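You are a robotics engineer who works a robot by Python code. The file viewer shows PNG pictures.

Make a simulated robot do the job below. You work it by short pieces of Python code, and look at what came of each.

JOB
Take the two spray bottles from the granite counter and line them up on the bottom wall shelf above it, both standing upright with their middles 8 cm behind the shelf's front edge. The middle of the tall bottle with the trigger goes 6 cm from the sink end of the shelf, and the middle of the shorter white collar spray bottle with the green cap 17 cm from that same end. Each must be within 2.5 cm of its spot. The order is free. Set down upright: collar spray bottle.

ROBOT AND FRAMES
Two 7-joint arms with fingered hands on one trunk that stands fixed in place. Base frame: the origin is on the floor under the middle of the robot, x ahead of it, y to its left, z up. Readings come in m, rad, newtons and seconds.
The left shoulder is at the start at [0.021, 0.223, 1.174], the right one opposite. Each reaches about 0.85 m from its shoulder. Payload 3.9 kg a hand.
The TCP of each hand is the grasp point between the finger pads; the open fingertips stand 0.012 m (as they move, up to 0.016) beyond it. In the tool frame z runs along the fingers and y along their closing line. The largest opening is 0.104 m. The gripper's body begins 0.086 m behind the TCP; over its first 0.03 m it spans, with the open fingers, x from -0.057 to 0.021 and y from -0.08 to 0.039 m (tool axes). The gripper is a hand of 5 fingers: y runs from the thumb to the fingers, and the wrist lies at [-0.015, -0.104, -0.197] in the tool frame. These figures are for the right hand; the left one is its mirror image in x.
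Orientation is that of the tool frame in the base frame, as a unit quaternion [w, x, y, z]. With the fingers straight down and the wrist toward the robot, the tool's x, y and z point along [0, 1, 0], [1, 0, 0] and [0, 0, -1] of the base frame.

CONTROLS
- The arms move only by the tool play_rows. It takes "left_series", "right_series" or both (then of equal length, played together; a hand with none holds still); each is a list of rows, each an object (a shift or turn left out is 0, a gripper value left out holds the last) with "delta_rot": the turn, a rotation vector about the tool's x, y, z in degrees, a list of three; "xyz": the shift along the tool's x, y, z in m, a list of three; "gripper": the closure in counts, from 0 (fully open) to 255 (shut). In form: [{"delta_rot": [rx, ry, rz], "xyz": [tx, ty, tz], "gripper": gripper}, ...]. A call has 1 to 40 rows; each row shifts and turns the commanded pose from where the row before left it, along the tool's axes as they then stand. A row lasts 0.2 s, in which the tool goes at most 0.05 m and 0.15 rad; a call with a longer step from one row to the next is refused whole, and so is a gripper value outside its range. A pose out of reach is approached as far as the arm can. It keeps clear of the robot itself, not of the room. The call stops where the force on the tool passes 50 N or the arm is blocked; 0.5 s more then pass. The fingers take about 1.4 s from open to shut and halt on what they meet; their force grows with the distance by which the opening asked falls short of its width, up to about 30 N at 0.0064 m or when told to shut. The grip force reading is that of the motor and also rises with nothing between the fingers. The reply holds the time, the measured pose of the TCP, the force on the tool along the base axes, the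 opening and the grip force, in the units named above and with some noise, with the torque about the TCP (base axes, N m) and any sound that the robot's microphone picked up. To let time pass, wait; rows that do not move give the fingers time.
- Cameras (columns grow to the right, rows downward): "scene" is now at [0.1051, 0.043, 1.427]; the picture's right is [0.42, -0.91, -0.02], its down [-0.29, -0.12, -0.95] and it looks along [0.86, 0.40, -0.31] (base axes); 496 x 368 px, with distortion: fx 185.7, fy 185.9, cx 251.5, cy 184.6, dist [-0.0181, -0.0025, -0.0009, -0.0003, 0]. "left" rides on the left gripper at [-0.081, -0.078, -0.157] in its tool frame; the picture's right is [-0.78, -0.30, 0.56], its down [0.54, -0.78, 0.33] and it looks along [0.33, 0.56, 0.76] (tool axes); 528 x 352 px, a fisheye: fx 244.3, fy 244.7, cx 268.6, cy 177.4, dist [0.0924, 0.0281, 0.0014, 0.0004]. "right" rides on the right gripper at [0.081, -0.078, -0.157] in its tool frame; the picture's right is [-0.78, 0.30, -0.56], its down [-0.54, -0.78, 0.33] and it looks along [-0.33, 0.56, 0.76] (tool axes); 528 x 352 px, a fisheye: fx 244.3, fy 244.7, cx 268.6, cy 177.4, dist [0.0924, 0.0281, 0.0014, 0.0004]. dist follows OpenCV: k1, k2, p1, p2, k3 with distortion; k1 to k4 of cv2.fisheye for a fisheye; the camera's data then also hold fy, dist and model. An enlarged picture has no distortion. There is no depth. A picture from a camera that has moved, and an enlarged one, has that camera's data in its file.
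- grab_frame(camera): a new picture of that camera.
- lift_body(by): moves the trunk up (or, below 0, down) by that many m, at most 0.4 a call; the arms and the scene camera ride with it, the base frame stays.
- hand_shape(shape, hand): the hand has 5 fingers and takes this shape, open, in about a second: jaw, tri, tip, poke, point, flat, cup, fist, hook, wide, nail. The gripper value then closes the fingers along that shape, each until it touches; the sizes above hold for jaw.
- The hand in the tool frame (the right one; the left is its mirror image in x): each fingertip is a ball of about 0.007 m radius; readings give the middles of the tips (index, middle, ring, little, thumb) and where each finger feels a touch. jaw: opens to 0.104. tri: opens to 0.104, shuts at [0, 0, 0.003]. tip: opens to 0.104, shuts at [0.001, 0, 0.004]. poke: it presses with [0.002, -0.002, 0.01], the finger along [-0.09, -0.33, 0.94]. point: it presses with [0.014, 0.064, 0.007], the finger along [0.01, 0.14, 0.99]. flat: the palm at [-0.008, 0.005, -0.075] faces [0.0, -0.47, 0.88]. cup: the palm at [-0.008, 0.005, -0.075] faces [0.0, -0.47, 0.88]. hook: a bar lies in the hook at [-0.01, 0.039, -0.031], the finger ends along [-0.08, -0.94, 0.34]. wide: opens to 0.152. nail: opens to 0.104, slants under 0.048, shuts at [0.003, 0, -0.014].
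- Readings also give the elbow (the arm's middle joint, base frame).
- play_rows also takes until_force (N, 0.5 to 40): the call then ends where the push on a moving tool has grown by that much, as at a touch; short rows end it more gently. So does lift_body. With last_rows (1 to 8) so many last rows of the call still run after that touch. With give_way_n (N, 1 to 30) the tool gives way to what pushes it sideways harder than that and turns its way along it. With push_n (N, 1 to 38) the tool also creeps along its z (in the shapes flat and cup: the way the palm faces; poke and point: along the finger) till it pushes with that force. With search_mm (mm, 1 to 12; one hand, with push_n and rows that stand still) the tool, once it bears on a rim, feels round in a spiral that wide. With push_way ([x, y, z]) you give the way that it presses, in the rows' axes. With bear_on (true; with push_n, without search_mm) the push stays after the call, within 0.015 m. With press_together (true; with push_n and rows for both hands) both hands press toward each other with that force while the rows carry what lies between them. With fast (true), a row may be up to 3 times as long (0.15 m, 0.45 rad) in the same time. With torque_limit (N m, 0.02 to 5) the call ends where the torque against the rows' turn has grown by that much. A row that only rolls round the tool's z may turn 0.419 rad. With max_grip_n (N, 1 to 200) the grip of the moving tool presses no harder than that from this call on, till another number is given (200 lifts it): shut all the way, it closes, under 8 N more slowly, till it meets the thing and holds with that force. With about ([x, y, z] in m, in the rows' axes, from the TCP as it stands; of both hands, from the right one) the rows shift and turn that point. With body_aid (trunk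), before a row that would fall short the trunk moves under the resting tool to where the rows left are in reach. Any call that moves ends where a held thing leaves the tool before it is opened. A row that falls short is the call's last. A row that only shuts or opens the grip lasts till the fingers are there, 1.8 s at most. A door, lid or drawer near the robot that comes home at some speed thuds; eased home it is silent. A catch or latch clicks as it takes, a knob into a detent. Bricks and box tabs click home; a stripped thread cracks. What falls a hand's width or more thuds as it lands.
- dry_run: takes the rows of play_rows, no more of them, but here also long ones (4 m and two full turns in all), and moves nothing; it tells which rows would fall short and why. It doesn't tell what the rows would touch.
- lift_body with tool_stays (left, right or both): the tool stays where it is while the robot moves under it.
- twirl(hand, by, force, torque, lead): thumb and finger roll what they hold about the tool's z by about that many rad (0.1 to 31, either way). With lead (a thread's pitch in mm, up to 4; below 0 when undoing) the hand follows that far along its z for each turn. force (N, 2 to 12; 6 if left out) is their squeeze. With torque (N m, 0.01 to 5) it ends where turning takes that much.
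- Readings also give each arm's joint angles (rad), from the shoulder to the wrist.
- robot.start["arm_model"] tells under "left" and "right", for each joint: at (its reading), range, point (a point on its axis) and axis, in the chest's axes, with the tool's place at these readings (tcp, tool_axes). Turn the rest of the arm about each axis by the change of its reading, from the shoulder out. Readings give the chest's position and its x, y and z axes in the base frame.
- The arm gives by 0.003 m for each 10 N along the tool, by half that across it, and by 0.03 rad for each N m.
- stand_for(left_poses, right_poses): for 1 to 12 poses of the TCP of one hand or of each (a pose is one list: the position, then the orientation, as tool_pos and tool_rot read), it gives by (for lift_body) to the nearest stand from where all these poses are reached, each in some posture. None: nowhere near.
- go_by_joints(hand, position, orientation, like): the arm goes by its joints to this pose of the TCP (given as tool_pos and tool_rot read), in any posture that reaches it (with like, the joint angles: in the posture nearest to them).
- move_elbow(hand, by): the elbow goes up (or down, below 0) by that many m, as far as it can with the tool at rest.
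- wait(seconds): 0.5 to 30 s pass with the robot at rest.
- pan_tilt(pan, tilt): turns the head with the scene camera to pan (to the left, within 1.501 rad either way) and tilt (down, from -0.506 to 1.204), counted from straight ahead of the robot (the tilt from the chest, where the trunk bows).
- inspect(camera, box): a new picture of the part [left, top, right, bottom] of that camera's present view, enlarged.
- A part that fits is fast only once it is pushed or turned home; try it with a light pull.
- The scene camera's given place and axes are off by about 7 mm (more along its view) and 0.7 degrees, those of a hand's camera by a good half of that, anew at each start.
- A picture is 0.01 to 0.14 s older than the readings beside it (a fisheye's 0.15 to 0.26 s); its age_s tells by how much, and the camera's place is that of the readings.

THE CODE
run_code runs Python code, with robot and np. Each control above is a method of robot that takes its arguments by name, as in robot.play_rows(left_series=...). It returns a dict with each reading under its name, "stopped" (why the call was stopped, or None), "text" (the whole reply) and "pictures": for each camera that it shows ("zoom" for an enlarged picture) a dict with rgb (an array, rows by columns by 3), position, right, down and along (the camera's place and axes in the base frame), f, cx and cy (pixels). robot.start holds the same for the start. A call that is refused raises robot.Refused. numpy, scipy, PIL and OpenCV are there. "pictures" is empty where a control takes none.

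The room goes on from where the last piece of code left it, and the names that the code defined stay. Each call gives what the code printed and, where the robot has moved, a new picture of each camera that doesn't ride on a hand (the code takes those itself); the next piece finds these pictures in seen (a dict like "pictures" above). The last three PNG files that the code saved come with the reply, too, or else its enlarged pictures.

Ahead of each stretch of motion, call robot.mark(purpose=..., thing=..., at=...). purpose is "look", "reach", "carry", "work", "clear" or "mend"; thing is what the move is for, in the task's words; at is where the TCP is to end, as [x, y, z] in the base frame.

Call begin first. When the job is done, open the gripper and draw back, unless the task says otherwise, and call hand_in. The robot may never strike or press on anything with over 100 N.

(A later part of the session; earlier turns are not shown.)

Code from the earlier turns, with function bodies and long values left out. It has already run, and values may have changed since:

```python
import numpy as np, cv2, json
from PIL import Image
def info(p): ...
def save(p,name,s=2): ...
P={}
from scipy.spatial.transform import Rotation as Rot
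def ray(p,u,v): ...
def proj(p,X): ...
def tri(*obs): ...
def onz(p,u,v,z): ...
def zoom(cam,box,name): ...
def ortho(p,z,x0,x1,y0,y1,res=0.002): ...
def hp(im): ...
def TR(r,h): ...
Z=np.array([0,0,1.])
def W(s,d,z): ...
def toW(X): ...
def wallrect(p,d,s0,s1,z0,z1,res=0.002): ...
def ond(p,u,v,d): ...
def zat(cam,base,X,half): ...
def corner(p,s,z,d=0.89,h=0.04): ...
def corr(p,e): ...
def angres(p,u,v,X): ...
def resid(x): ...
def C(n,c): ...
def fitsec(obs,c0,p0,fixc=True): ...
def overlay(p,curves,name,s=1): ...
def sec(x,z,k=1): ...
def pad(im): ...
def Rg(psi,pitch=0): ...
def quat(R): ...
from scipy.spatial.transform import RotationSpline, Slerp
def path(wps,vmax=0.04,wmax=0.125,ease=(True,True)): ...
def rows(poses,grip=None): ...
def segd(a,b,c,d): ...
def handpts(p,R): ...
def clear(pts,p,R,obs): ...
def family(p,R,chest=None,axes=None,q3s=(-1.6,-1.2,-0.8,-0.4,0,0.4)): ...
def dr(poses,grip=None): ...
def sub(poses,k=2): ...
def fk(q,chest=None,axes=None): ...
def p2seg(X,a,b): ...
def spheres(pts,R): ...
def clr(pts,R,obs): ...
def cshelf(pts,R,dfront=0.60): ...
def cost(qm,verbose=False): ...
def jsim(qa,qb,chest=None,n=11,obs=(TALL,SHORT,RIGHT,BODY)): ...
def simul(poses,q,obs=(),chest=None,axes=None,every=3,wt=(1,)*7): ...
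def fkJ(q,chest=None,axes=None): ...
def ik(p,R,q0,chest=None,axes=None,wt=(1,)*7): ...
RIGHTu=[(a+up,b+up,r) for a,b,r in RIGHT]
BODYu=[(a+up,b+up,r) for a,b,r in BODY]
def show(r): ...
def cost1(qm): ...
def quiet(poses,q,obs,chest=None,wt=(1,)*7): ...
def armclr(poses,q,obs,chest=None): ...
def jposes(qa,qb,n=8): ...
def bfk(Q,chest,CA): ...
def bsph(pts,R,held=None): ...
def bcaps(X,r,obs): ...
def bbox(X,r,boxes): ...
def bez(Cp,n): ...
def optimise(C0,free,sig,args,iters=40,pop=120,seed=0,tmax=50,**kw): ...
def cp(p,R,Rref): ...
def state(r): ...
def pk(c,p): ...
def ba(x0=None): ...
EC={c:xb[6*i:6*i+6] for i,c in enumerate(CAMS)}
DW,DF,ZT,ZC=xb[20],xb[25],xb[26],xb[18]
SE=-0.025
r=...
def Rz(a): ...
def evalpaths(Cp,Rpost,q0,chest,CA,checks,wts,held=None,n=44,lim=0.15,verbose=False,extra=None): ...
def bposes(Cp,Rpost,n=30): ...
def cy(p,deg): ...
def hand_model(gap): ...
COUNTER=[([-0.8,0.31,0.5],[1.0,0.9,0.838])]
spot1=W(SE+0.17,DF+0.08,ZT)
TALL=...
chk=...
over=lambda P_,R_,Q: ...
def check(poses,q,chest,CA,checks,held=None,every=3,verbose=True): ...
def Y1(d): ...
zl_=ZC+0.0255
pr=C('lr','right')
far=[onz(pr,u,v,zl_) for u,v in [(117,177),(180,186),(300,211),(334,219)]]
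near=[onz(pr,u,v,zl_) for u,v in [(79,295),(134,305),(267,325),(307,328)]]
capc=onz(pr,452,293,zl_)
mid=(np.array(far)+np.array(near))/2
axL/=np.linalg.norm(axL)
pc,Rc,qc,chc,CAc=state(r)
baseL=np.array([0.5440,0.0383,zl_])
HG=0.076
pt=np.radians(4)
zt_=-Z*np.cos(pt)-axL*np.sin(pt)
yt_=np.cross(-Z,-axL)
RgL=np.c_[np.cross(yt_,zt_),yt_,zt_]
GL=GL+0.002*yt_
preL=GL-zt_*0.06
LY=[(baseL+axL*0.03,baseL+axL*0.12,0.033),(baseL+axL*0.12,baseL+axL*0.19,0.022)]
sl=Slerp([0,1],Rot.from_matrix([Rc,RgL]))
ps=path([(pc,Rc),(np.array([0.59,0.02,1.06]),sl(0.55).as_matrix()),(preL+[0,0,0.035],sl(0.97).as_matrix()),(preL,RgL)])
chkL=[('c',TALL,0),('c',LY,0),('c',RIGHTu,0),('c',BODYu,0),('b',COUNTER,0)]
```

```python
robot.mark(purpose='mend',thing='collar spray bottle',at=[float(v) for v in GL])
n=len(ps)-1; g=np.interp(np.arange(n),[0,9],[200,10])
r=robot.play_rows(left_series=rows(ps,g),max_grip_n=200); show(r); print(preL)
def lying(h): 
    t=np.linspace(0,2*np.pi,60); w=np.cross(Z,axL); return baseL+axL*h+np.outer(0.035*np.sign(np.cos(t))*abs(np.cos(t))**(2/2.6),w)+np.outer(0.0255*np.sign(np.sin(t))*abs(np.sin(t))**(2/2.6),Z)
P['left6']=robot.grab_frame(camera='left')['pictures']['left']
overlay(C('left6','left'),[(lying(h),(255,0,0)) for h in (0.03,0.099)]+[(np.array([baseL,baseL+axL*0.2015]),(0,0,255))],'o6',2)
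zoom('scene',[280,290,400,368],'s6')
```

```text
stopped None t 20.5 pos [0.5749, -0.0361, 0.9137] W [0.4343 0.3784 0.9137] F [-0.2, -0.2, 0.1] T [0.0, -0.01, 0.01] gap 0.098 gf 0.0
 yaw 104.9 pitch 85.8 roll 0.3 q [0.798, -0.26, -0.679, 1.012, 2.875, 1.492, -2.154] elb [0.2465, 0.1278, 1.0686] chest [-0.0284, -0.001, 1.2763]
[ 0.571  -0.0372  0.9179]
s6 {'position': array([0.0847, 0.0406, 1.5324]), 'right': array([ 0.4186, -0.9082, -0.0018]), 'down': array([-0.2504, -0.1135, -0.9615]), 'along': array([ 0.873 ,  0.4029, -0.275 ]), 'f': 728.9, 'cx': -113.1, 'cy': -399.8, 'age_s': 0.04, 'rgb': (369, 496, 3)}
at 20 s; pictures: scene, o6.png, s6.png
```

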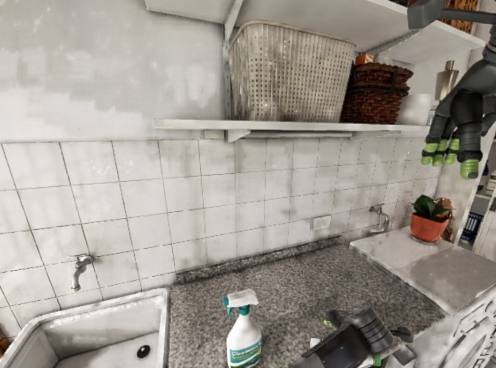

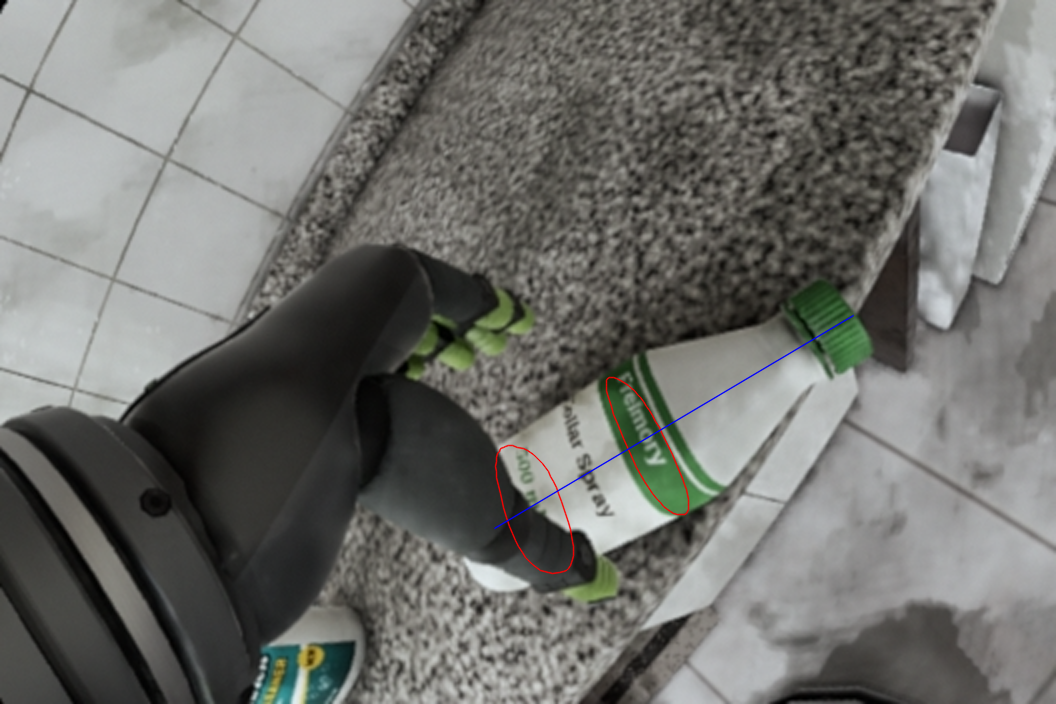

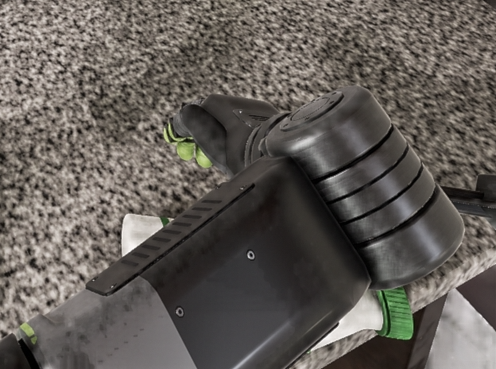

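```python
pc,Rc,qc,chc,CAc=state(r); GL=GL-0.002*yt_
ps=path([(pc,Rc),(GL,RgL)],vmax=0.016)
r=robot.play_rows(left_series=rows(ps)); show(r)
pc,Rc,qc,chc,CAc=state(r); print('off',Rc.T@(GL-pc))
if r['stopped'] is None and np.linalg.norm(GL-pc)<0.007 and np.linalg.norm(r['left_ft_force'])<5:
    r=robot.play_rows(left_series=[{'gripper':255}],max_grip_n=200); show(r); print(r['left_fingertips'],r.get('left_touch'),r.get('left_mean force'))
P['left7']=robot.grab_frame(camera='left')['pictures']['left']; save(P['left7'],'left7.png')
zoom('right',[108,170,208,266],'lr7')
```

```text
stopped None t 22.1 pos [0.5665, -0.0336, 0.8598] W [0.4265 0.3743 0.8598] F [0.5, 0.3, -0.3] T [0.02, -0.01, 0.01] gap 0.098 gf 0.1
 yaw 107.8 pitch 85.7 roll 0.0 q [0.733, -0.257, -0.693, 0.935, 2.838, 1.374, -2.107] elb [0.2345, 0.1258, 1.0532] chest [-0.0284, -0.001, 1.2763]
off [-0.0008  0.0012  0.0017]
stopped None t 24.9 pos [0.5664, -0.0334, 0.8594] W [0.4263 0.3744 0.8594] F [-0.8, 0.3, 0.6] T [-0.01, 0.06, -0.02] gap 0.0611 gf 30.4
 yaw 107.8 pitch 85.7 roll 0.0 q [0.733, -0.257, -0.693, 0.934, 2.84, 1.374, -2.11] elb [0.232, 0.1283, 1.0531] chest [-0.0284, -0.001, 1.2763]
[[-0.0052, 0.042, 0.0065], [0.0112, 0.0397, 0.0048], [0.0273, 0.0403, 0.0009], [0.042, 0.0388, -0.0112], [-0.0022, -0.0347, 0.0031]] [[-0.0072, 0.0354, -0.0134], [0.0115, 0.0357, 0.0028], [0.0266, 0.0349, 0.0], [0.0418, 0.0329, -0.0137], [-0.0005, -0.031, 0.0033]] [-0.06, 0.22, 0.17]
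lr7 {'position': array([ 0.3868, -0.0301,  1.6428]), 'right': array([ 0.2964, -0.7765,  0.5561]), 'down': array([-0.7778, -0.5342, -0.3313]), 'along': array([ 0.5543, -0.3344, -0.7622]), 'f': 1047.5, 'cx': 791.6, 'cy': 63.2, 'age_s': 0.197, 'rgb': (528, 528, 3)}
at 25 s; pictures: scene, left7.png, lr7.png
```

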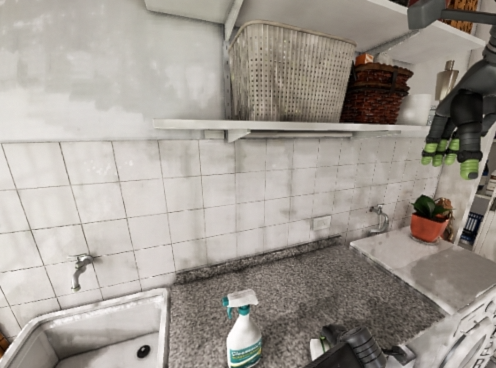

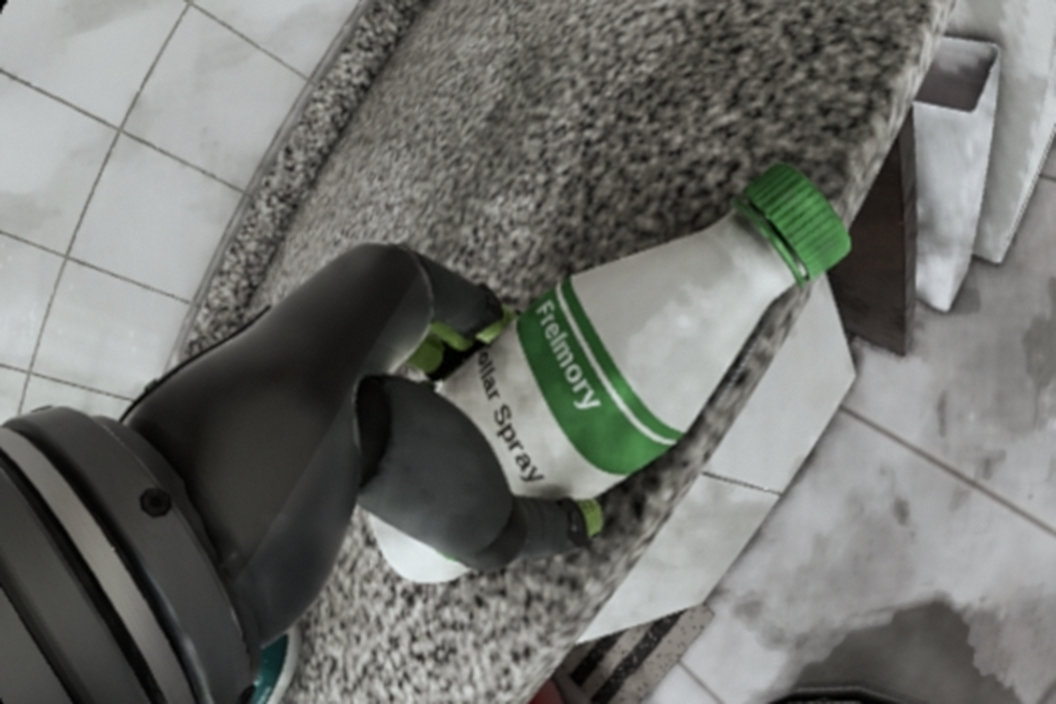

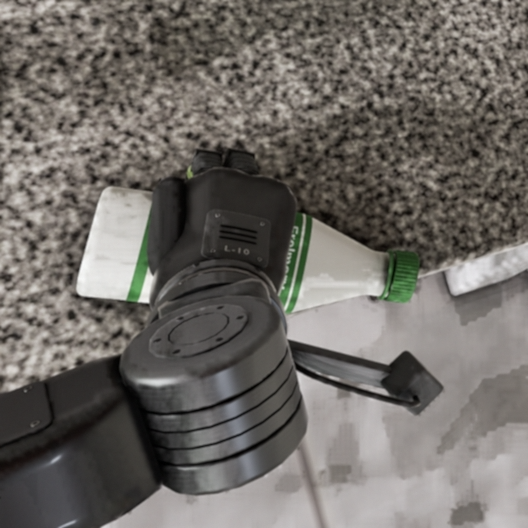

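```python
pc,Rc,qc,chc,CAc=state(r); pGL,RGL=pc.copy(),Rc.copy()
def snap(): return robot.inspect(camera='left',box=[240,70,440,270])['pictures']['zoom']
def feat(p,box):
    return cv2.cvtColor(p['rgb'],cv2.COLOR_RGB2GRAY)[box[1]:box[3],box[0]:box[2]]
def green(p):
    a=p['rgb'].astype(int); m=((a[...,1]>a[...,0]+18)&(a[...,1]>a[...,2]+18)&(a[...,0]<0.8*a[...,1])).astype(np.uint8)
    m=cv2.morphologyEx(m,cv2.MORPH_OPEN,np.ones((3,3))); n,l,st,ce=cv2.connectedComponentsWithStats(m)
    return [(int(st[i,4]),ce[i].round(1).tolist()) for i in np.argsort(-st[:,4]) if i>0 and st[i,4]>800]
S0=snap(); print(green(S0))
tgt=np.array([0.605,0.045,0.882])
ps=path([(pc,Rc),(pc+[0.002,0.002,0.014],Rc),(tgt,Rc)],vmax=0.018); print(dr(ps))
robot.mark(purpose='mend',thing='collar spray bottle',at=[float(v) for v in tgt])
r=robot.play_rows(left_series=rows(ps)); show(r); print(r['left_fingertips'],r.get('left_touch'))
S1=snap(); print(green(S1))
r=robot.wait(seconds=1.0); show(r); print(r.get('left_mean force'),r['left_fingertips'],r.get('left_touch'))
S2=snap(); print(green(S2)); Image.fromarray(np.hstack([S0['rgb'],S1['rgb'],S2['rgb']])).save('slip.png')
```

```text
[(12713, [122.1, 335.3]), (11104, [395.8, 116.7]), (3507, [158.3, 303.1]), (1411, [351.9, 147.8])]
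every row is in reach
stopped None t 27.0 pos [0.6055, 0.0458, 0.8831] W [0.3985 0.4582 0.8831] F [-0.1, 0.3, -4.0] T [0.01, 0.03, -0.02] gap 0.0599 gf 30.5
 yaw 110.7 pitch 86.0 roll -0.2 q [0.749, -0.147, -0.534, 1.023, 2.878, 1.356, -2.297] elb [0.243, 0.1654, 1.0522] chest [-0.0268, -0.0016, 1.2758]
[[-0.005, 0.0404, 0.0069], [0.0112, 0.0397, 0.0048], [0.0265, 0.0401, -0.0001], [0.0421, 0.0386, -0.0115], [-0.001, -0.0355, 0.0026]] [[-0.0076, 0.036, -0.0123], [0.011, 0.0348, 0.0033], [0.0268, 0.0349, 0.0005], [0.0421, 0.0333, -0.014], [-0.0013, -0.0298, 0.0033]]
[(12647, [122.2, 335.2]), (10919, [397.1, 121.1]), (3469, [158.6, 303.4]), (1377, [355.3, 153.6])]
stopped None t 28.0 pos [0.6041, 0.0444, 0.8822] W [0.3985 0.4562 0.8822] F [0.0, -0.5, -4.4] T [0.05, 0.03, 0.0] gap 0.0599 gf 30.0
 yaw 113.0 pitch 86.0 roll -0.4 q [0.749, -0.147, -0.536, 1.023, 2.878, 1.354, -2.295] elb [0.243, 0.1654, 1.0522] chest [-0.0268, -0.0015, 1.2758]
[-0.03, -0.07, -4.84] [[-0.005, 0.0404, 0.0069], [0.0112, 0.0397, 0.0048], [0.0265, 0.0401, -0.0001], [0.0412, 0.0395, -0.0118], [-0.001, -0.0355, 0.0026]] [[-0.0078, 0.0366, -0.0118], [0.011, 0.0365, 0.0028], [0.0261, 0.0345, -0.0005], [0.0426, 0.0343, -0.0139], [0.001, -0.0298, 0.0029]]
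[(12576, [121.9, 336.0]), (10850, [398.4, 123.1]), (3439, [158.9, 304.8]), (1356, [356.0, 155.3])]
at 28 s; pictures: scene, slip.png
```

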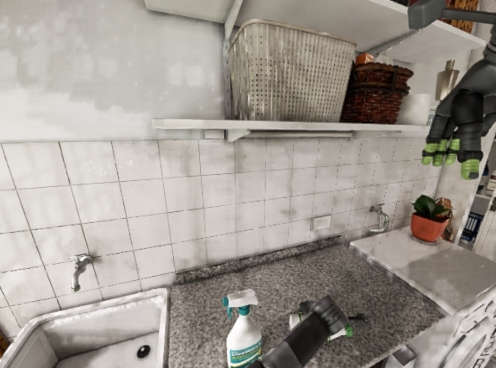

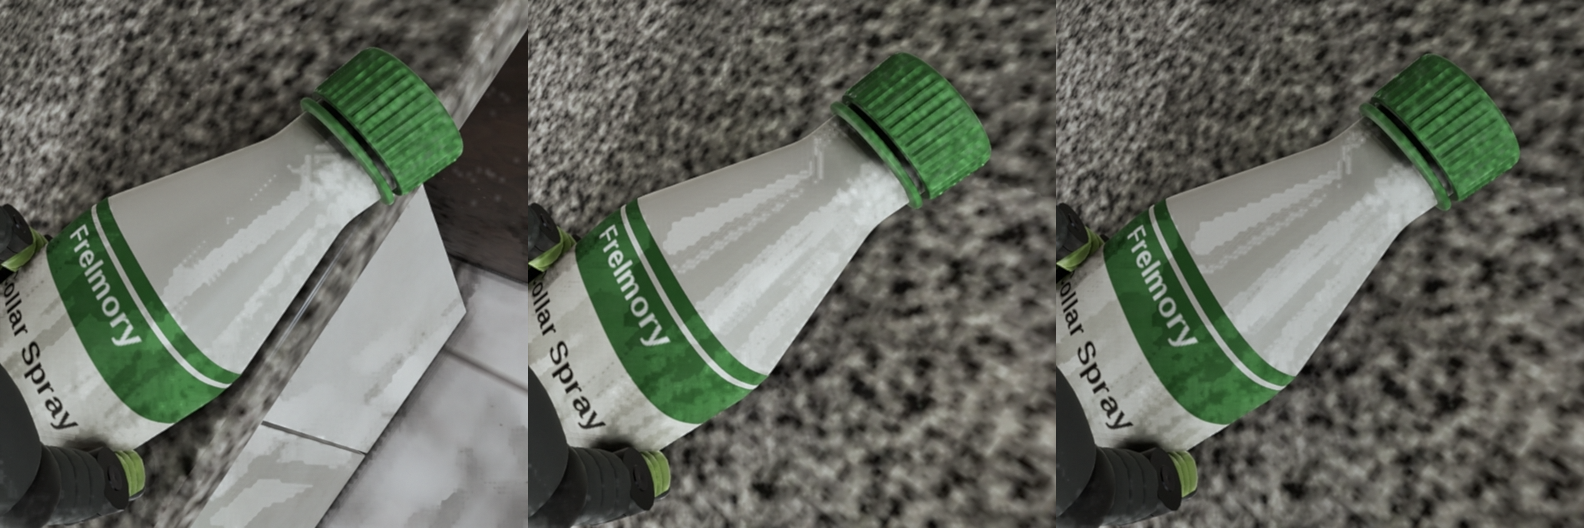

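```python
pc,Rc,qc,chc,CAc=state(r)
up1=RGL.T@axL; b1t=RGL.T@(baseL-pGL); print(up1,b1t)
def upright(psi,upt):
    R=Rg(psi,0); v=R@upt; ax=np.cross(v,Z); return Rot.from_rotvec(ax/np.linalg.norm(ax)*np.arccos(v@Z)).as_matrix()@R
RU=upright(-10,up1); pU=np.array([0.60,0.075,ZC+0.076+0.016])
ring=[b1t+np.cross(up1,[0,1,0])*c*0.0255+np.array([0,1,0])*s_*0.034 for c,s_ in [(1,0),(-1,0),(0,1),(0,-1),(.75,.75),(.75,-.75),(-.75,.75),(-.75,-.75)]]
held1=np.array([np.r_[b1t+up1*h,rr] for h,rr in [(0.04,0.033),(0.07,0.034),(0.11,0.033),(0.15,0.025),(0.185,0.02)]]+[np.r_[x,0] for x in ring])
sl=Slerp([0,1],Rot.from_matrix([Rc,RU])); HL=hand_model(0.066)
ps=path([(pc,Rc),(np.array([0.605,0.05,0.915]),sl(0.25).as_matrix()),(np.array([0.603,0.062,0.937]),sl(0.6).as_matrix()),(pU,RU)],vmax=0.02,wmax=0.11)
check(ps,qc,chc,CAc,[('c',TALL,0),('c',BODYu,0),('b',COUNTER,0)],held1,every=2); d_=dr(ps); print(d_)
if 'every row' in d_:
    robot.mark(purpose='mend',thing='collar spray bottle',at=[float(v) for v in pU])
    r=robot.play_rows(left_series=rows(ps)); show(r); print(r['left_fingertips'],r.get('left_touch'))
    S3=snap(); print(green(S3))
    r=robot.wait(seconds=1.5); show(r); print(r.get('left_mean force'),r['left_fingertips'],r.get('left_touch'))
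    S4=snap(); print(green(S4)); Image.fromarray(np.hstack([S2['rgb'],S3['rgb'],S4['rgb']])).save('slip.png')
    zoom('scene',[250,275,350,368],'g8')
```

```text
[-0.9972  0.0031 -0.0743] [0.075  0.0009 0.0038]
0 W [0.398 0.456 0.882] [ 0.74 -0.17 -0.49  1.02  2.84  1.34 -2.33] elb [0.24 0.16 1.05] e 0.000 [0.068 0.104 0.012]
2 W [0.398 0.457 0.892] [ 0.68 -0.15 -0.48  1.12  2.82  1.33 -2.26] elb [0.23 0.16 1.04] e 0.000 [0.068 0.098 0.019]
4 W [0.396 0.46  0.908] [ 0.59 -0.13 -0.45  1.28  2.76  1.27 -2.12] elb [0.21 0.17 1.02] e 0.000 [0.069 0.084 0.028]
6 W [0.394 0.462 0.919] [ 0.5  -0.12 -0.43  1.39  2.68  1.18 -1.95] elb [0.18 0.18 1.  ] e 0.000 [0.073 0.067 0.028]
8 W [0.391 0.464 0.929] [ 0.41 -0.12 -0.41  1.46  2.57  1.07 -1.76] elb [0.16 0.17 0.99] e 0.000 [0.075 0.049 0.028]
10 W [0.387 0.467 0.936] [ 0.33 -0.14 -0.38  1.49  2.42  0.96 -1.52] elb [0.13 0.17 0.98] e 0.000 [0.056 0.028 0.027]
12 W [0.384 0.469 0.937] [ 0.27 -0.17 -0.36  1.47  2.2   0.84 -1.22] elb [0.12 0.16 0.97] e 0.000 [0.045 0.008 0.022]
14 W [0.381 0.471 0.936] [ 0.24 -0.2  -0.34  1.4   1.94  0.77 -0.83] elb [0.11 0.15 0.97] e 0.000 [ 0.048 -0.006  0.019]
16 W [0.377 0.473 0.934] [ 0.25 -0.21 -0.38  1.29  1.68  0.82 -0.39] elb [0.11 0.15 0.97] e 0.000 [ 0.057 -0.006  0.017]
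18 W [0.375 0.475 0.929] [ 0.29 -0.21 -0.42  1.15  1.53  0.92 -0.03] elb [0.12 0.15 0.98] e 0.000 [0.063 0.001 0.015]
19 W [0.374 0.475 0.928] [ 0.3  -0.21 -0.43  1.12  1.51  0.95  0.03] elb [0.12 0.14 0.98] e 0.000 [0.064 0.003 0.015]
n 19 min [ 0.045 -0.008  0.012] err 0.000 dq 0.22 qend [ 0.3  -0.21 -0.43  1.12  1.51  0.95  0.03]
every row is in reach
stopped None t 32.2 pos [0.601, 0.0766, 0.9299] W [0.3736 0.477  0.9299] F [-0.2, -0.4, -4.7] T [-0.03, -0.05, -0.03] gap 0.0593 gf 30.1
 yaw -9.8 pitch 4.3 roll 0.5 q [0.424, -0.028, -0.792, 1.126, 1.862, 1.192, 0.054] elb [0.157, 0.1992, 0.9839] chest [-0.0269, 0.0006, 1.2762]
[[-0.0049, 0.0408, 0.0062], [0.0112, 0.04, 0.0036], [0.028, 0.041, 0.0007], [0.0436, 0.0396, -0.0125], [0.0007, -0.0338, 0.0033]] [[-0.0065, 0.0359, -0.0131], [0.0111, 0.0353, 0.0024], [0.0281, 0.0355, -0.0006], [0.0438, 0.0358, -0.0116], [0.0011, -0.0303, 0.0032]]
[(12616, [115.6, 336.1]), (12295, [386.9, 125.4]), (3544, [151.5, 304.0])]
stopped None t 33.7 pos [0.601, 0.0764, 0.9301] W [0.3738 0.4768 0.9301] F [0.4, 0.6, -4.5] T [-0.02, -0.01, 0.01] gap 0.0593 gf 30.6
 yaw -9.8 pitch 4.4 roll 0.5 q [0.424, -0.028, -0.792, 1.127, 1.864, 1.192, 0.051] elb [0.157, 0.1992, 0.9839] chest [-0.027, 0.0005, 1.2762]
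[0.14, -0.16, -4.39] [[-0.0049, 0.0408, 0.0062], [0.0112, 0.04, 0.0036], [0.028, 0.041, 0.0007], [0.0436, 0.0396, -0.0125], [0.0007, -0.0338, 0.0033]] [[-0.0062, 0.0369, -0.0131], [0.0102, 0.036, 0.0031], [0.0287, 0.0361, -0.0001], [0.043, 0.0355, -0.0109], [0.0002, -0.0295, 0.0025]]
[(12594, [115.7, 336.1]), (12379, [386.6, 125.7]), (3534, [151.7, 304.1])]
g8 {'position': array([0.0849, 0.0415, 1.5326]), 'right': array([ 0.4186, -0.9082, -0.0013]), 'down': array([-0.2506, -0.1141, -0.9613]), 'along': array([ 0.8729,  0.4028, -0.2753]), 'f': 696.1, 'cx': 60.1, 'cy': -340.6, 'age_s': 0.02, 'rgb': (369, 496, 3)}
at 34 s; pictures: scene, slip.png, g8.png
```

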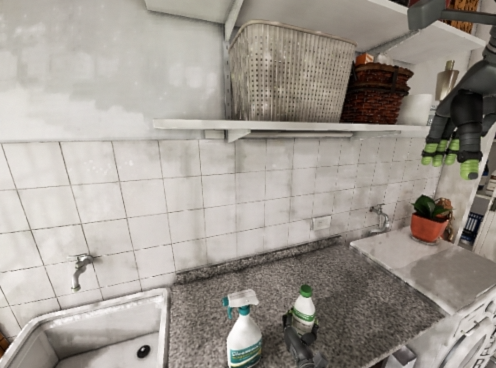

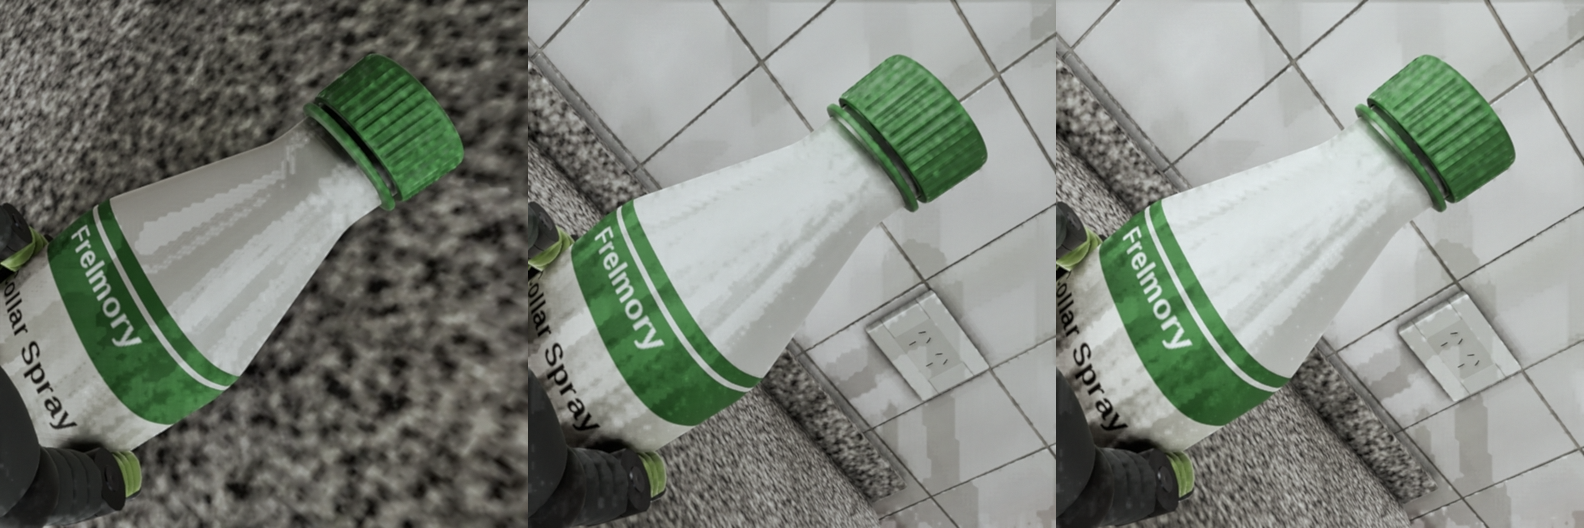

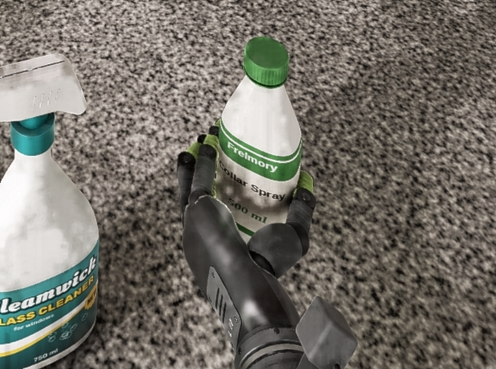

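```python
pc,Rc,qc,chc,CAc=state(r)
zc8=zoom('left',[350,70,440,160],'cap8')
capX=tri((corr(S4,EC['left']),417,103),(C('g8','scene'),265,51)); print(capX,Rc.T@(capX[0]-pc))
print('expected cap in tool',b1t+up1*0.2015)
print('S0 check',proj(corr(S0,EC['left']),baseL+axL*0.2015))
def ringpts(c,ax,a,b,yv):
    t=np.linspace(0,2*np.pi,60); yv=yv-ax*(yv@ax); yv/=np.linalg.norm(yv); return c+np.outer(a*np.sign(np.cos(t))*abs(np.cos(t))**(2/2.6),yv)+np.outer(b*np.sign(np.sin(t))*abs(np.sin(t))**(2/2.6),np.cross(ax,yv))
cap_t=Rc.T@(capX[0]-pc); mid_t=np.array([0.0,0.003,-0.001]); up1n=(cap_t-mid_t)/np.linalg.norm(cap_t-mid_t); b1n=cap_t-up1n*0.2015; print(up1n,b1n,'lean',np.degrees(np.arccos((Rc@up1n)@Z)),Rc@up1n)
P['left8']=robot.grab_frame(camera='left')['pictures']['left']
cur=[(ringpts(pc+Rc@(b1n+up1n*h),Rc@up1n,0.0335,0.0255,Rc[:,1]),(255,0,0)) for h in (0.003,0.099)]
overlay(C('left8','left'),cur,'o8',2); overlay(C('g8','scene'),cur,'o9',2)
```

```text
cap8 {'position': array([0.4379, 0.0235, 1.0218]), 'right': array([ 0.5532, -0.4034,  0.7289]), 'down': array([ 0.155 , -0.8099, -0.5658]), 'along': array([ 0.8185,  0.426 , -0.3855]), 'f': 1078.2, 'cx': -369.7, 'cy': 584.1, 'age_s': 0.255, 'rgb': (528, 528, 3)}
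(array([0.5927, 0.0827, 1.0531]), [0.0021, 0.0021]) [-0.1219  0.0059 -0.0187]
expected cap in tool [-0.1259  0.0016 -0.0112]
S0 check [[438.142  115.1413]]
[-0.9893  0.0235 -0.144 ] [0.0775 0.0012 0.0103] lean 3.9330553382874602 [-0.0636  0.0258  0.9976]
at 34 s; pictures: cap8.png, o8.png, o9.png
```

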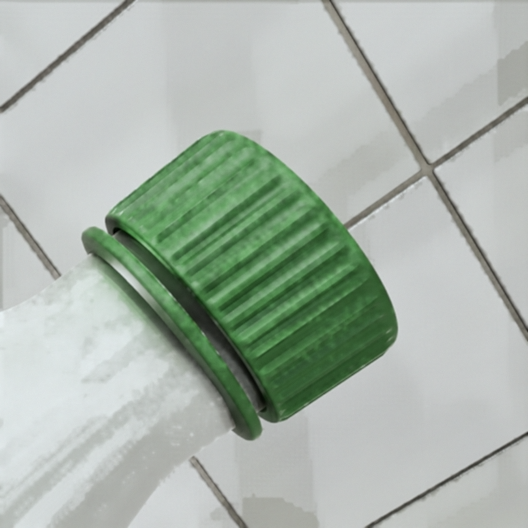

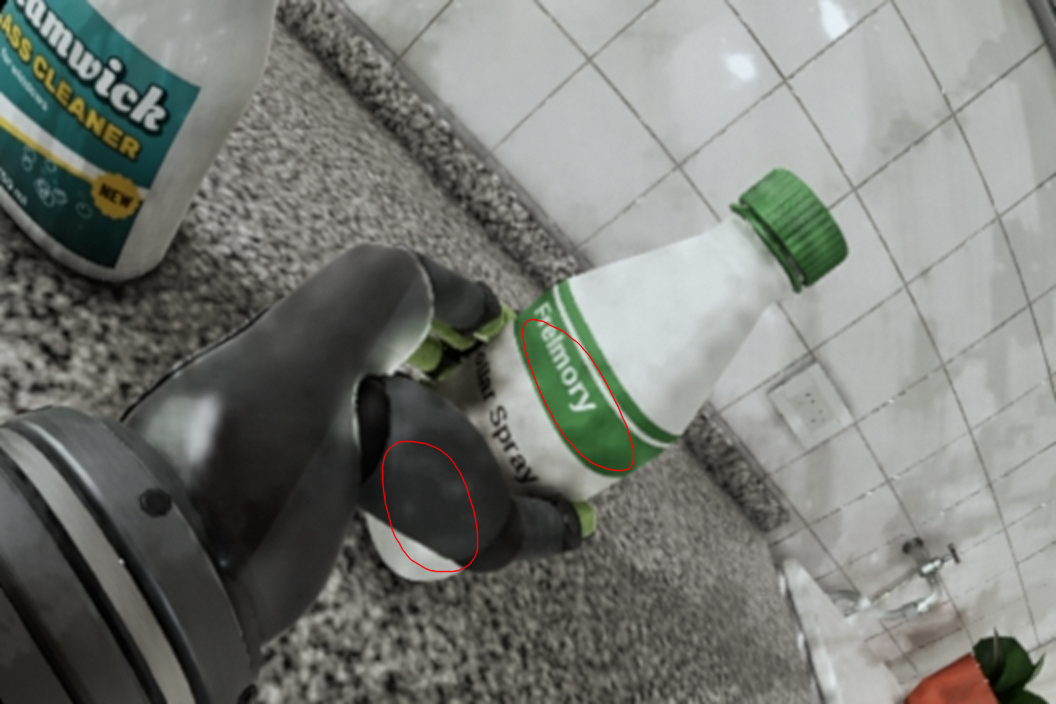

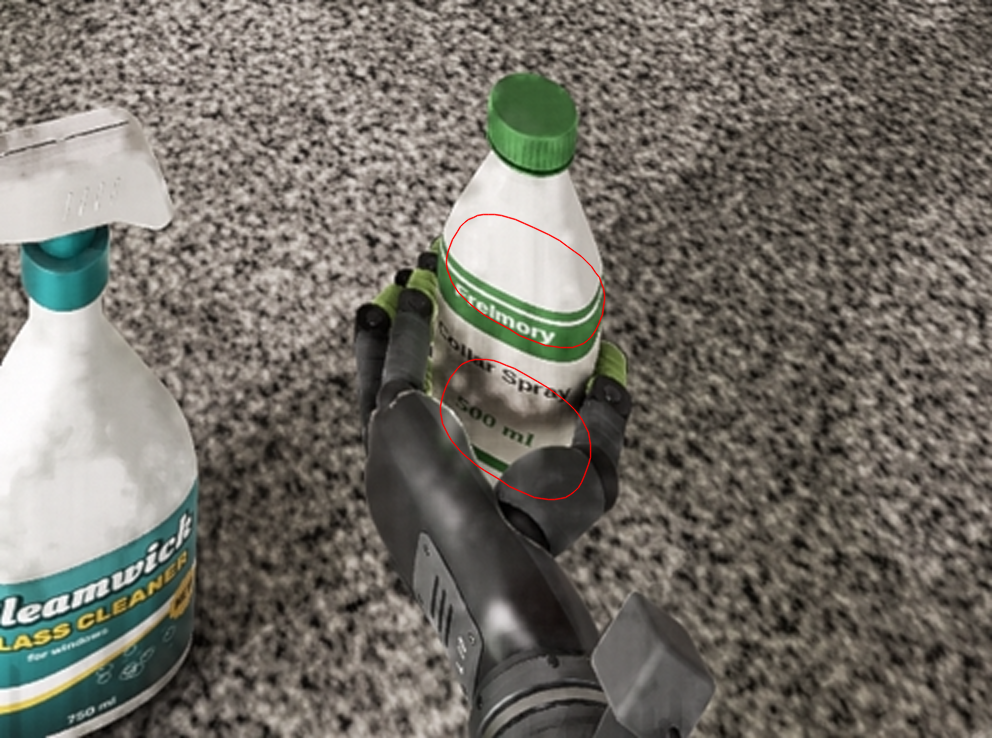

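```python
b1n=b1t+np.array([0.003,0.002,-0.006]); RU=upright(-10,up1)
held1=np.array([np.r_[b1n+up1*h,rr] for h,rr in [(0.04,0.033),(0.07,0.034),(0.11,0.033),(0.15,0.025),(0.185,0.02)]]+[np.r_[x+b1n-b1t,0] for x in ring])
def YU(psi): return upright(psi,up1)
RP1=YU(4); PL1=spot1-RP1@b1n; print(toW(PL1))
front1=W(0.142,0.55,PL1[2]+0.03)
ps=path([(pc,Rc),(pc+[0,0,0.06],YU(-10)),(W(0.365,0.472,1.2),YU(-14)),(W(0.30,0.49,1.43),YU(-16)),(W(0.19,0.515,1.615),YU(-10)),(front1,YU(-5))],vmax=0.032)
tail=path([(front1,YU(-5)),(W(0.135,0.63,PL1[2]+0.022),YU(1)),(PL1+[0,0,0.015],RP1),(PL1,RP1)])
check(ps+tail[1:],qc,chc,CAc,chk,held1); d_=dr(ps+tail[1:]); print(d_)
def slip(S,ref): 
    a=sorted(green(S)[:2],key=lambda g:g[1][0]); b=sorted(green(ref)[:2],key=lambda g:g[1][0]); return np.round([np.subtract(x[1],y[1]) for x,y in zip(a,b)],1)
if 'every row' in d_:
    k=6; p1_=path([(pc,Rc),ps[3],ps[k]],vmax=0.03)
    robot.mark(purpose='carry',thing='collar spray bottle',at=[float(v) for v in PL1])
    r=robot.play_rows(left_series=rows(p1_)); show(r); S5=snap(); sp_=slip(S5,S4); print(sp_,r.get('left_touch'))
    if r['stopped'] is None and np.abs(sp_).max()<5:
        pc,Rc,qc,chc,CAc=state(r); p2_=path([(pc,Rc)]+ps[k+2:],vmax=0.034)
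        r=robot.play_rows(left_series=rows(p2_)); show(r); S6=snap(); print(slip(S6,S4),r.get('left_touch'),toW(front1))
    P['left9']=robot.grab_frame(camera='left')['pictures']['left']; P['scene9']=robot.grab_frame(camera='scene')['pictures']['scene']
    save(P['left9'],'left9.png'); save(P['scene9'],'scene9.png',2)
```

```text
[0.1527 0.6866 1.6373]
0 W [0.374 0.477 0.93 ] [ 0.43 -0.03 -0.79  1.11  1.86  1.19  0.06] elb [0.16 0.2  0.99] e 0.000 [0.063 0.41  0.068 0.456 0.361 0.014]
3 W [0.374 0.477 0.994] [ 0.42 -0.01 -0.75  1.34  1.95  1.21 -0.17] elb [0.16 0.21 0.98] e 0.000 [0.064 0.351 0.074 0.398 0.361 0.078]
6 W [0.372 0.475 1.086] [ 0.46 -0.   -0.7   1.6   2.08  1.26 -0.47] elb [0.17 0.21 0.99] e 0.000 [0.074 0.27  0.084 0.316 0.361 0.098]
9 W [0.366 0.473 1.179] [ 0.56 -0.03 -0.64  1.79  2.22  1.34 -0.74] elb [0.2  0.2  1.01] e 0.000 [0.073 0.199 0.099 0.243 0.278 0.113]
12 W [0.354 0.473 1.271] [ 0.72 -0.07 -0.57  1.9   2.35  1.46 -0.98] elb [0.24 0.19 1.04] e 0.000 [0.102 0.152 0.121 0.184 0.2   0.144]
15 W [0.327 0.482 1.359] [ 0.91 -0.09 -0.46  1.96  2.47  1.59 -1.19] elb [0.28 0.18 1.09] e 0.000 [0.078 0.138 0.151 0.12  0.134 0.192]
18 W [0.294 0.491 1.446] [ 1.13 -0.1  -0.34  1.96  2.57  1.72 -1.36] elb [0.31 0.18 1.16] e 0.000 [0.065 0.13  0.158 0.087 0.099 0.257]
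21 W [0.249 0.497 1.527] [ 1.37 -0.09 -0.24  1.9   2.61  1.85 -1.49] elb [0.33 0.19 1.23] e 0.000 [0.1   0.118 0.135 0.052 0.059 0.333]
24 W [0.198 0.511 1.603] [ 1.61 -0.04 -0.17  1.77  2.63  1.91 -1.58] elb [0.34 0.21 1.31] e 0.000 [0.159 0.125 0.14  0.043 0.058 0.41 ]
27 W [0.149 0.544 1.661] [ 1.78  0.04 -0.12  1.59  2.64  1.88 -1.63] elb [0.33 0.23 1.36] e 0.000 [0.21  0.161 0.169 0.037 0.065 0.465]
30 W [0.134 0.589 1.664] [ 1.77  0.1  -0.1   1.51  2.64  1.79 -1.61] elb [0.33 0.25 1.36] e 0.000 [0.208 0.177 0.2   0.026 0.055 0.464]
33 W [0.153 0.687 1.651] [ 1.76  0.15 -0.1   1.21  2.6   1.51 -1.47] elb [0.33 0.27 1.36] e 0.000 [0.204 0.201 0.244 0.013 0.013 0.459]
34 W [0.153 0.687 1.637] [ 1.71  0.16 -0.1   1.27  2.6   1.53 -1.47] elb [0.33 0.27 1.34] e 0.000 [ 0.189  0.201  0.245 -0.     0.013  0.444]
n 34 min [ 0.063  0.116  0.068 -0.     0.013  0.014] err 0.000 dq 0.13 qend [ 1.71  0.16 -0.1   1.27  2.6   1.53 -1.47]
every row is in reach
stopped None t 35.6 pos [0.596, 0.0762, 1.0863] W [0.3703 0.4732 1.0863] F [0.6, 1.2, -5.0] T [-0.06, -0.04, -0.03] gap 0.0593 gf 30.0
 yaw -11.4 pitch 3.9 roll 0.2 q [0.459, -0.003, -0.698, 1.611, 2.068, 1.26, -0.466] elb [0.1697, 0.2059, 0.9864] chest [-0.028, -0.0005, 1.274]
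[[ 0.1  0.1]
 [ 4.8 -2.8]] [[-0.0055, 0.0362, -0.0131], [0.0105, 0.0351, 0.0032], [0.0289, 0.036, 0.0005], [0.0431, 0.0351, -0.0117], [0.0014, -0.0303, 0.0029]]
stopped None t 41.1 pos [0.4883, 0.2928, 1.6657] W [0.1415 0.5515 1.6657] F [-0.7, 0.4, -4.1] T [0.03, -0.02, 0.02] gap 0.06 gf 30.1
 yaw -5.2 pitch 4.1 roll 0.1 q [1.782, 0.059, -0.117, 1.59, 2.653, 1.876, -1.632] elb [0.3256, 0.239, 1.3647] chest [-0.027, 0.0002, 1.28]
[[ 1.9  2.3]
 [ 3.9 -1.6]] [[-0.0069, 0.0367, -0.0128], [0.0114, 0.0354, 0.0029], [0.0273, 0.0367, 0.0012], None, [0.0005, -0.03, 0.0035]] [0.142  0.55   1.6673]
at 41 s; pictures: scene, left9.png, scene9.png
```

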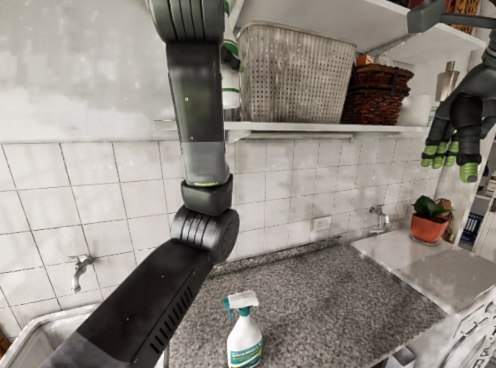

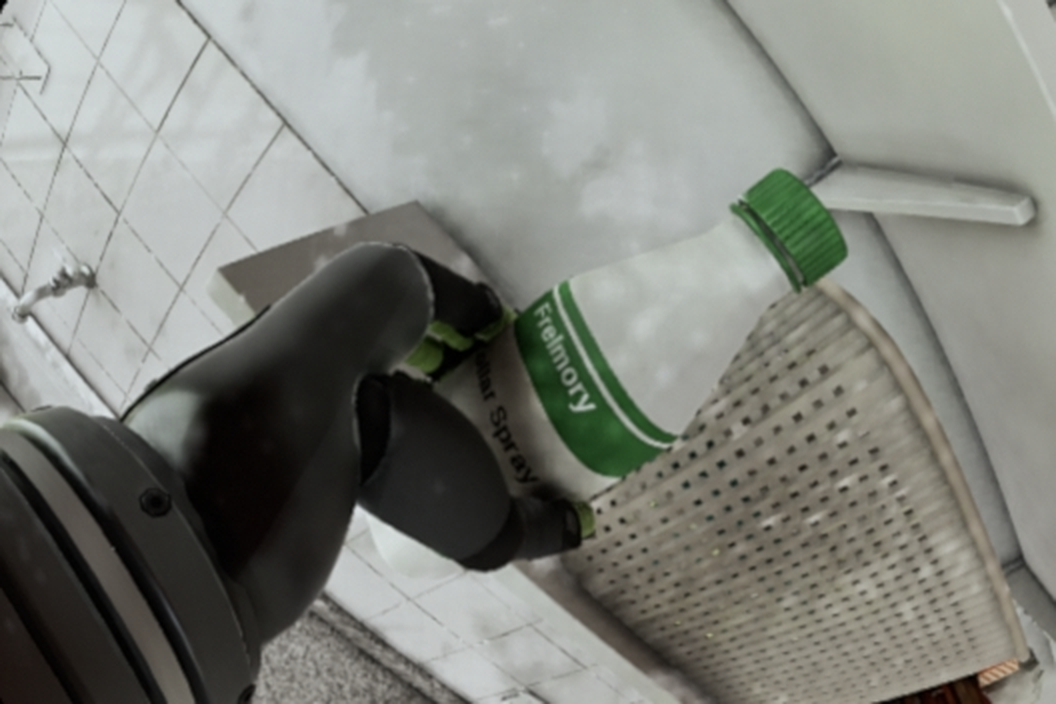

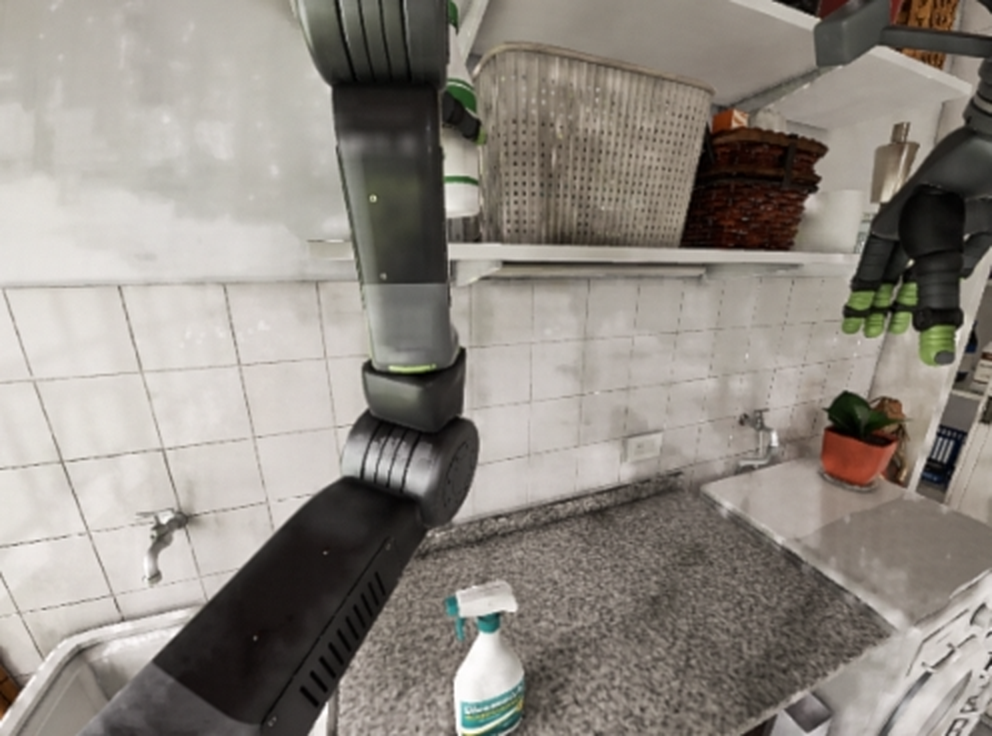

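```python
pc,Rc,qc,chc,CAc=state(r)
zoom('left',[90,85,230,185],'k1'); zoom('left',[235,235,385,352],'k2'); zoom('scene',[205,55,275,135],'k3')
sh=np.array([W(SE,DF,ZT),W(SE,DW,ZT),W(0.5,DW,ZT)]); 
def line(a,b,n=30): return a+np.linspace(0,1,n)[:,None]*(b-a)
cur=[(line(W(SE,DF,ZT),W(SE,DW,ZT)),(255,0,0)),(line(W(SE,DF,ZT),W(0.4,DF,ZT)),(255,0,0)),(line(W(SE,DF,ZT),W(SE,DF,ZT-0.02)),(255,0,0)),(line(W(0.225,0.64,ZT),W(0.225,0.85,ZT)),(0,0,255))]
overlay(C('k1','left'),cur[:3],'k1',2); overlay(C('k2','left'),[(line(W(0.1,DF,ZT),W(0.35,DF,ZT)),(255,0,0)),cur[3]],'k2',2)
overlay(C('k3','scene'),[(ringpts(pc+Rc@(b1n+up1*h),Rc@up1,0.0335,0.0255,Rc[:,1]),(255,0,0)) for h in (0.0,0.029,0.099)],'k3',2)
```

```text
k1 {'position': array([0.3306, 0.2281, 1.7569]), 'right': array([ 0.5827, -0.3514,  0.7327]), 'down': array([ 0.2227, -0.798 , -0.5599]), 'along': array([ 0.7816,  0.4894, -0.3868]), 'f': 747.3, 'cx': 646.5, 'cy': 417.6, 'age_s': 0.24, 'rgb': (528, 528, 3)}
k2 {'position': array([0.3306, 0.2281, 1.7569]), 'right': array([ 0.5827, -0.3514,  0.7327]), 'down': array([ 0.2227, -0.798 , -0.5599]), 'along': array([ 0.7816,  0.4894, -0.3868]), 'f': 723.8, 'cx': 113.1, 'cy': -133.4, 'age_s': 0.24, 'rgb': (528, 528, 3)}
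k3 {'position': array([0.0852, 0.0428, 1.5362]), 'right': array([ 0.4186, -0.9082, -0.0006]), 'down': array([-0.2507, -0.1149, -0.9612]), 'along': array([ 0.8729,  0.4025, -0.2758]), 'f': 844.7, 'cx': 300.6, 'cy': 594.1, 'age_s': 0.037, 'rgb': (369, 496, 3)}
at 41 s; pictures: k1.png, k2.png, k3.png
```

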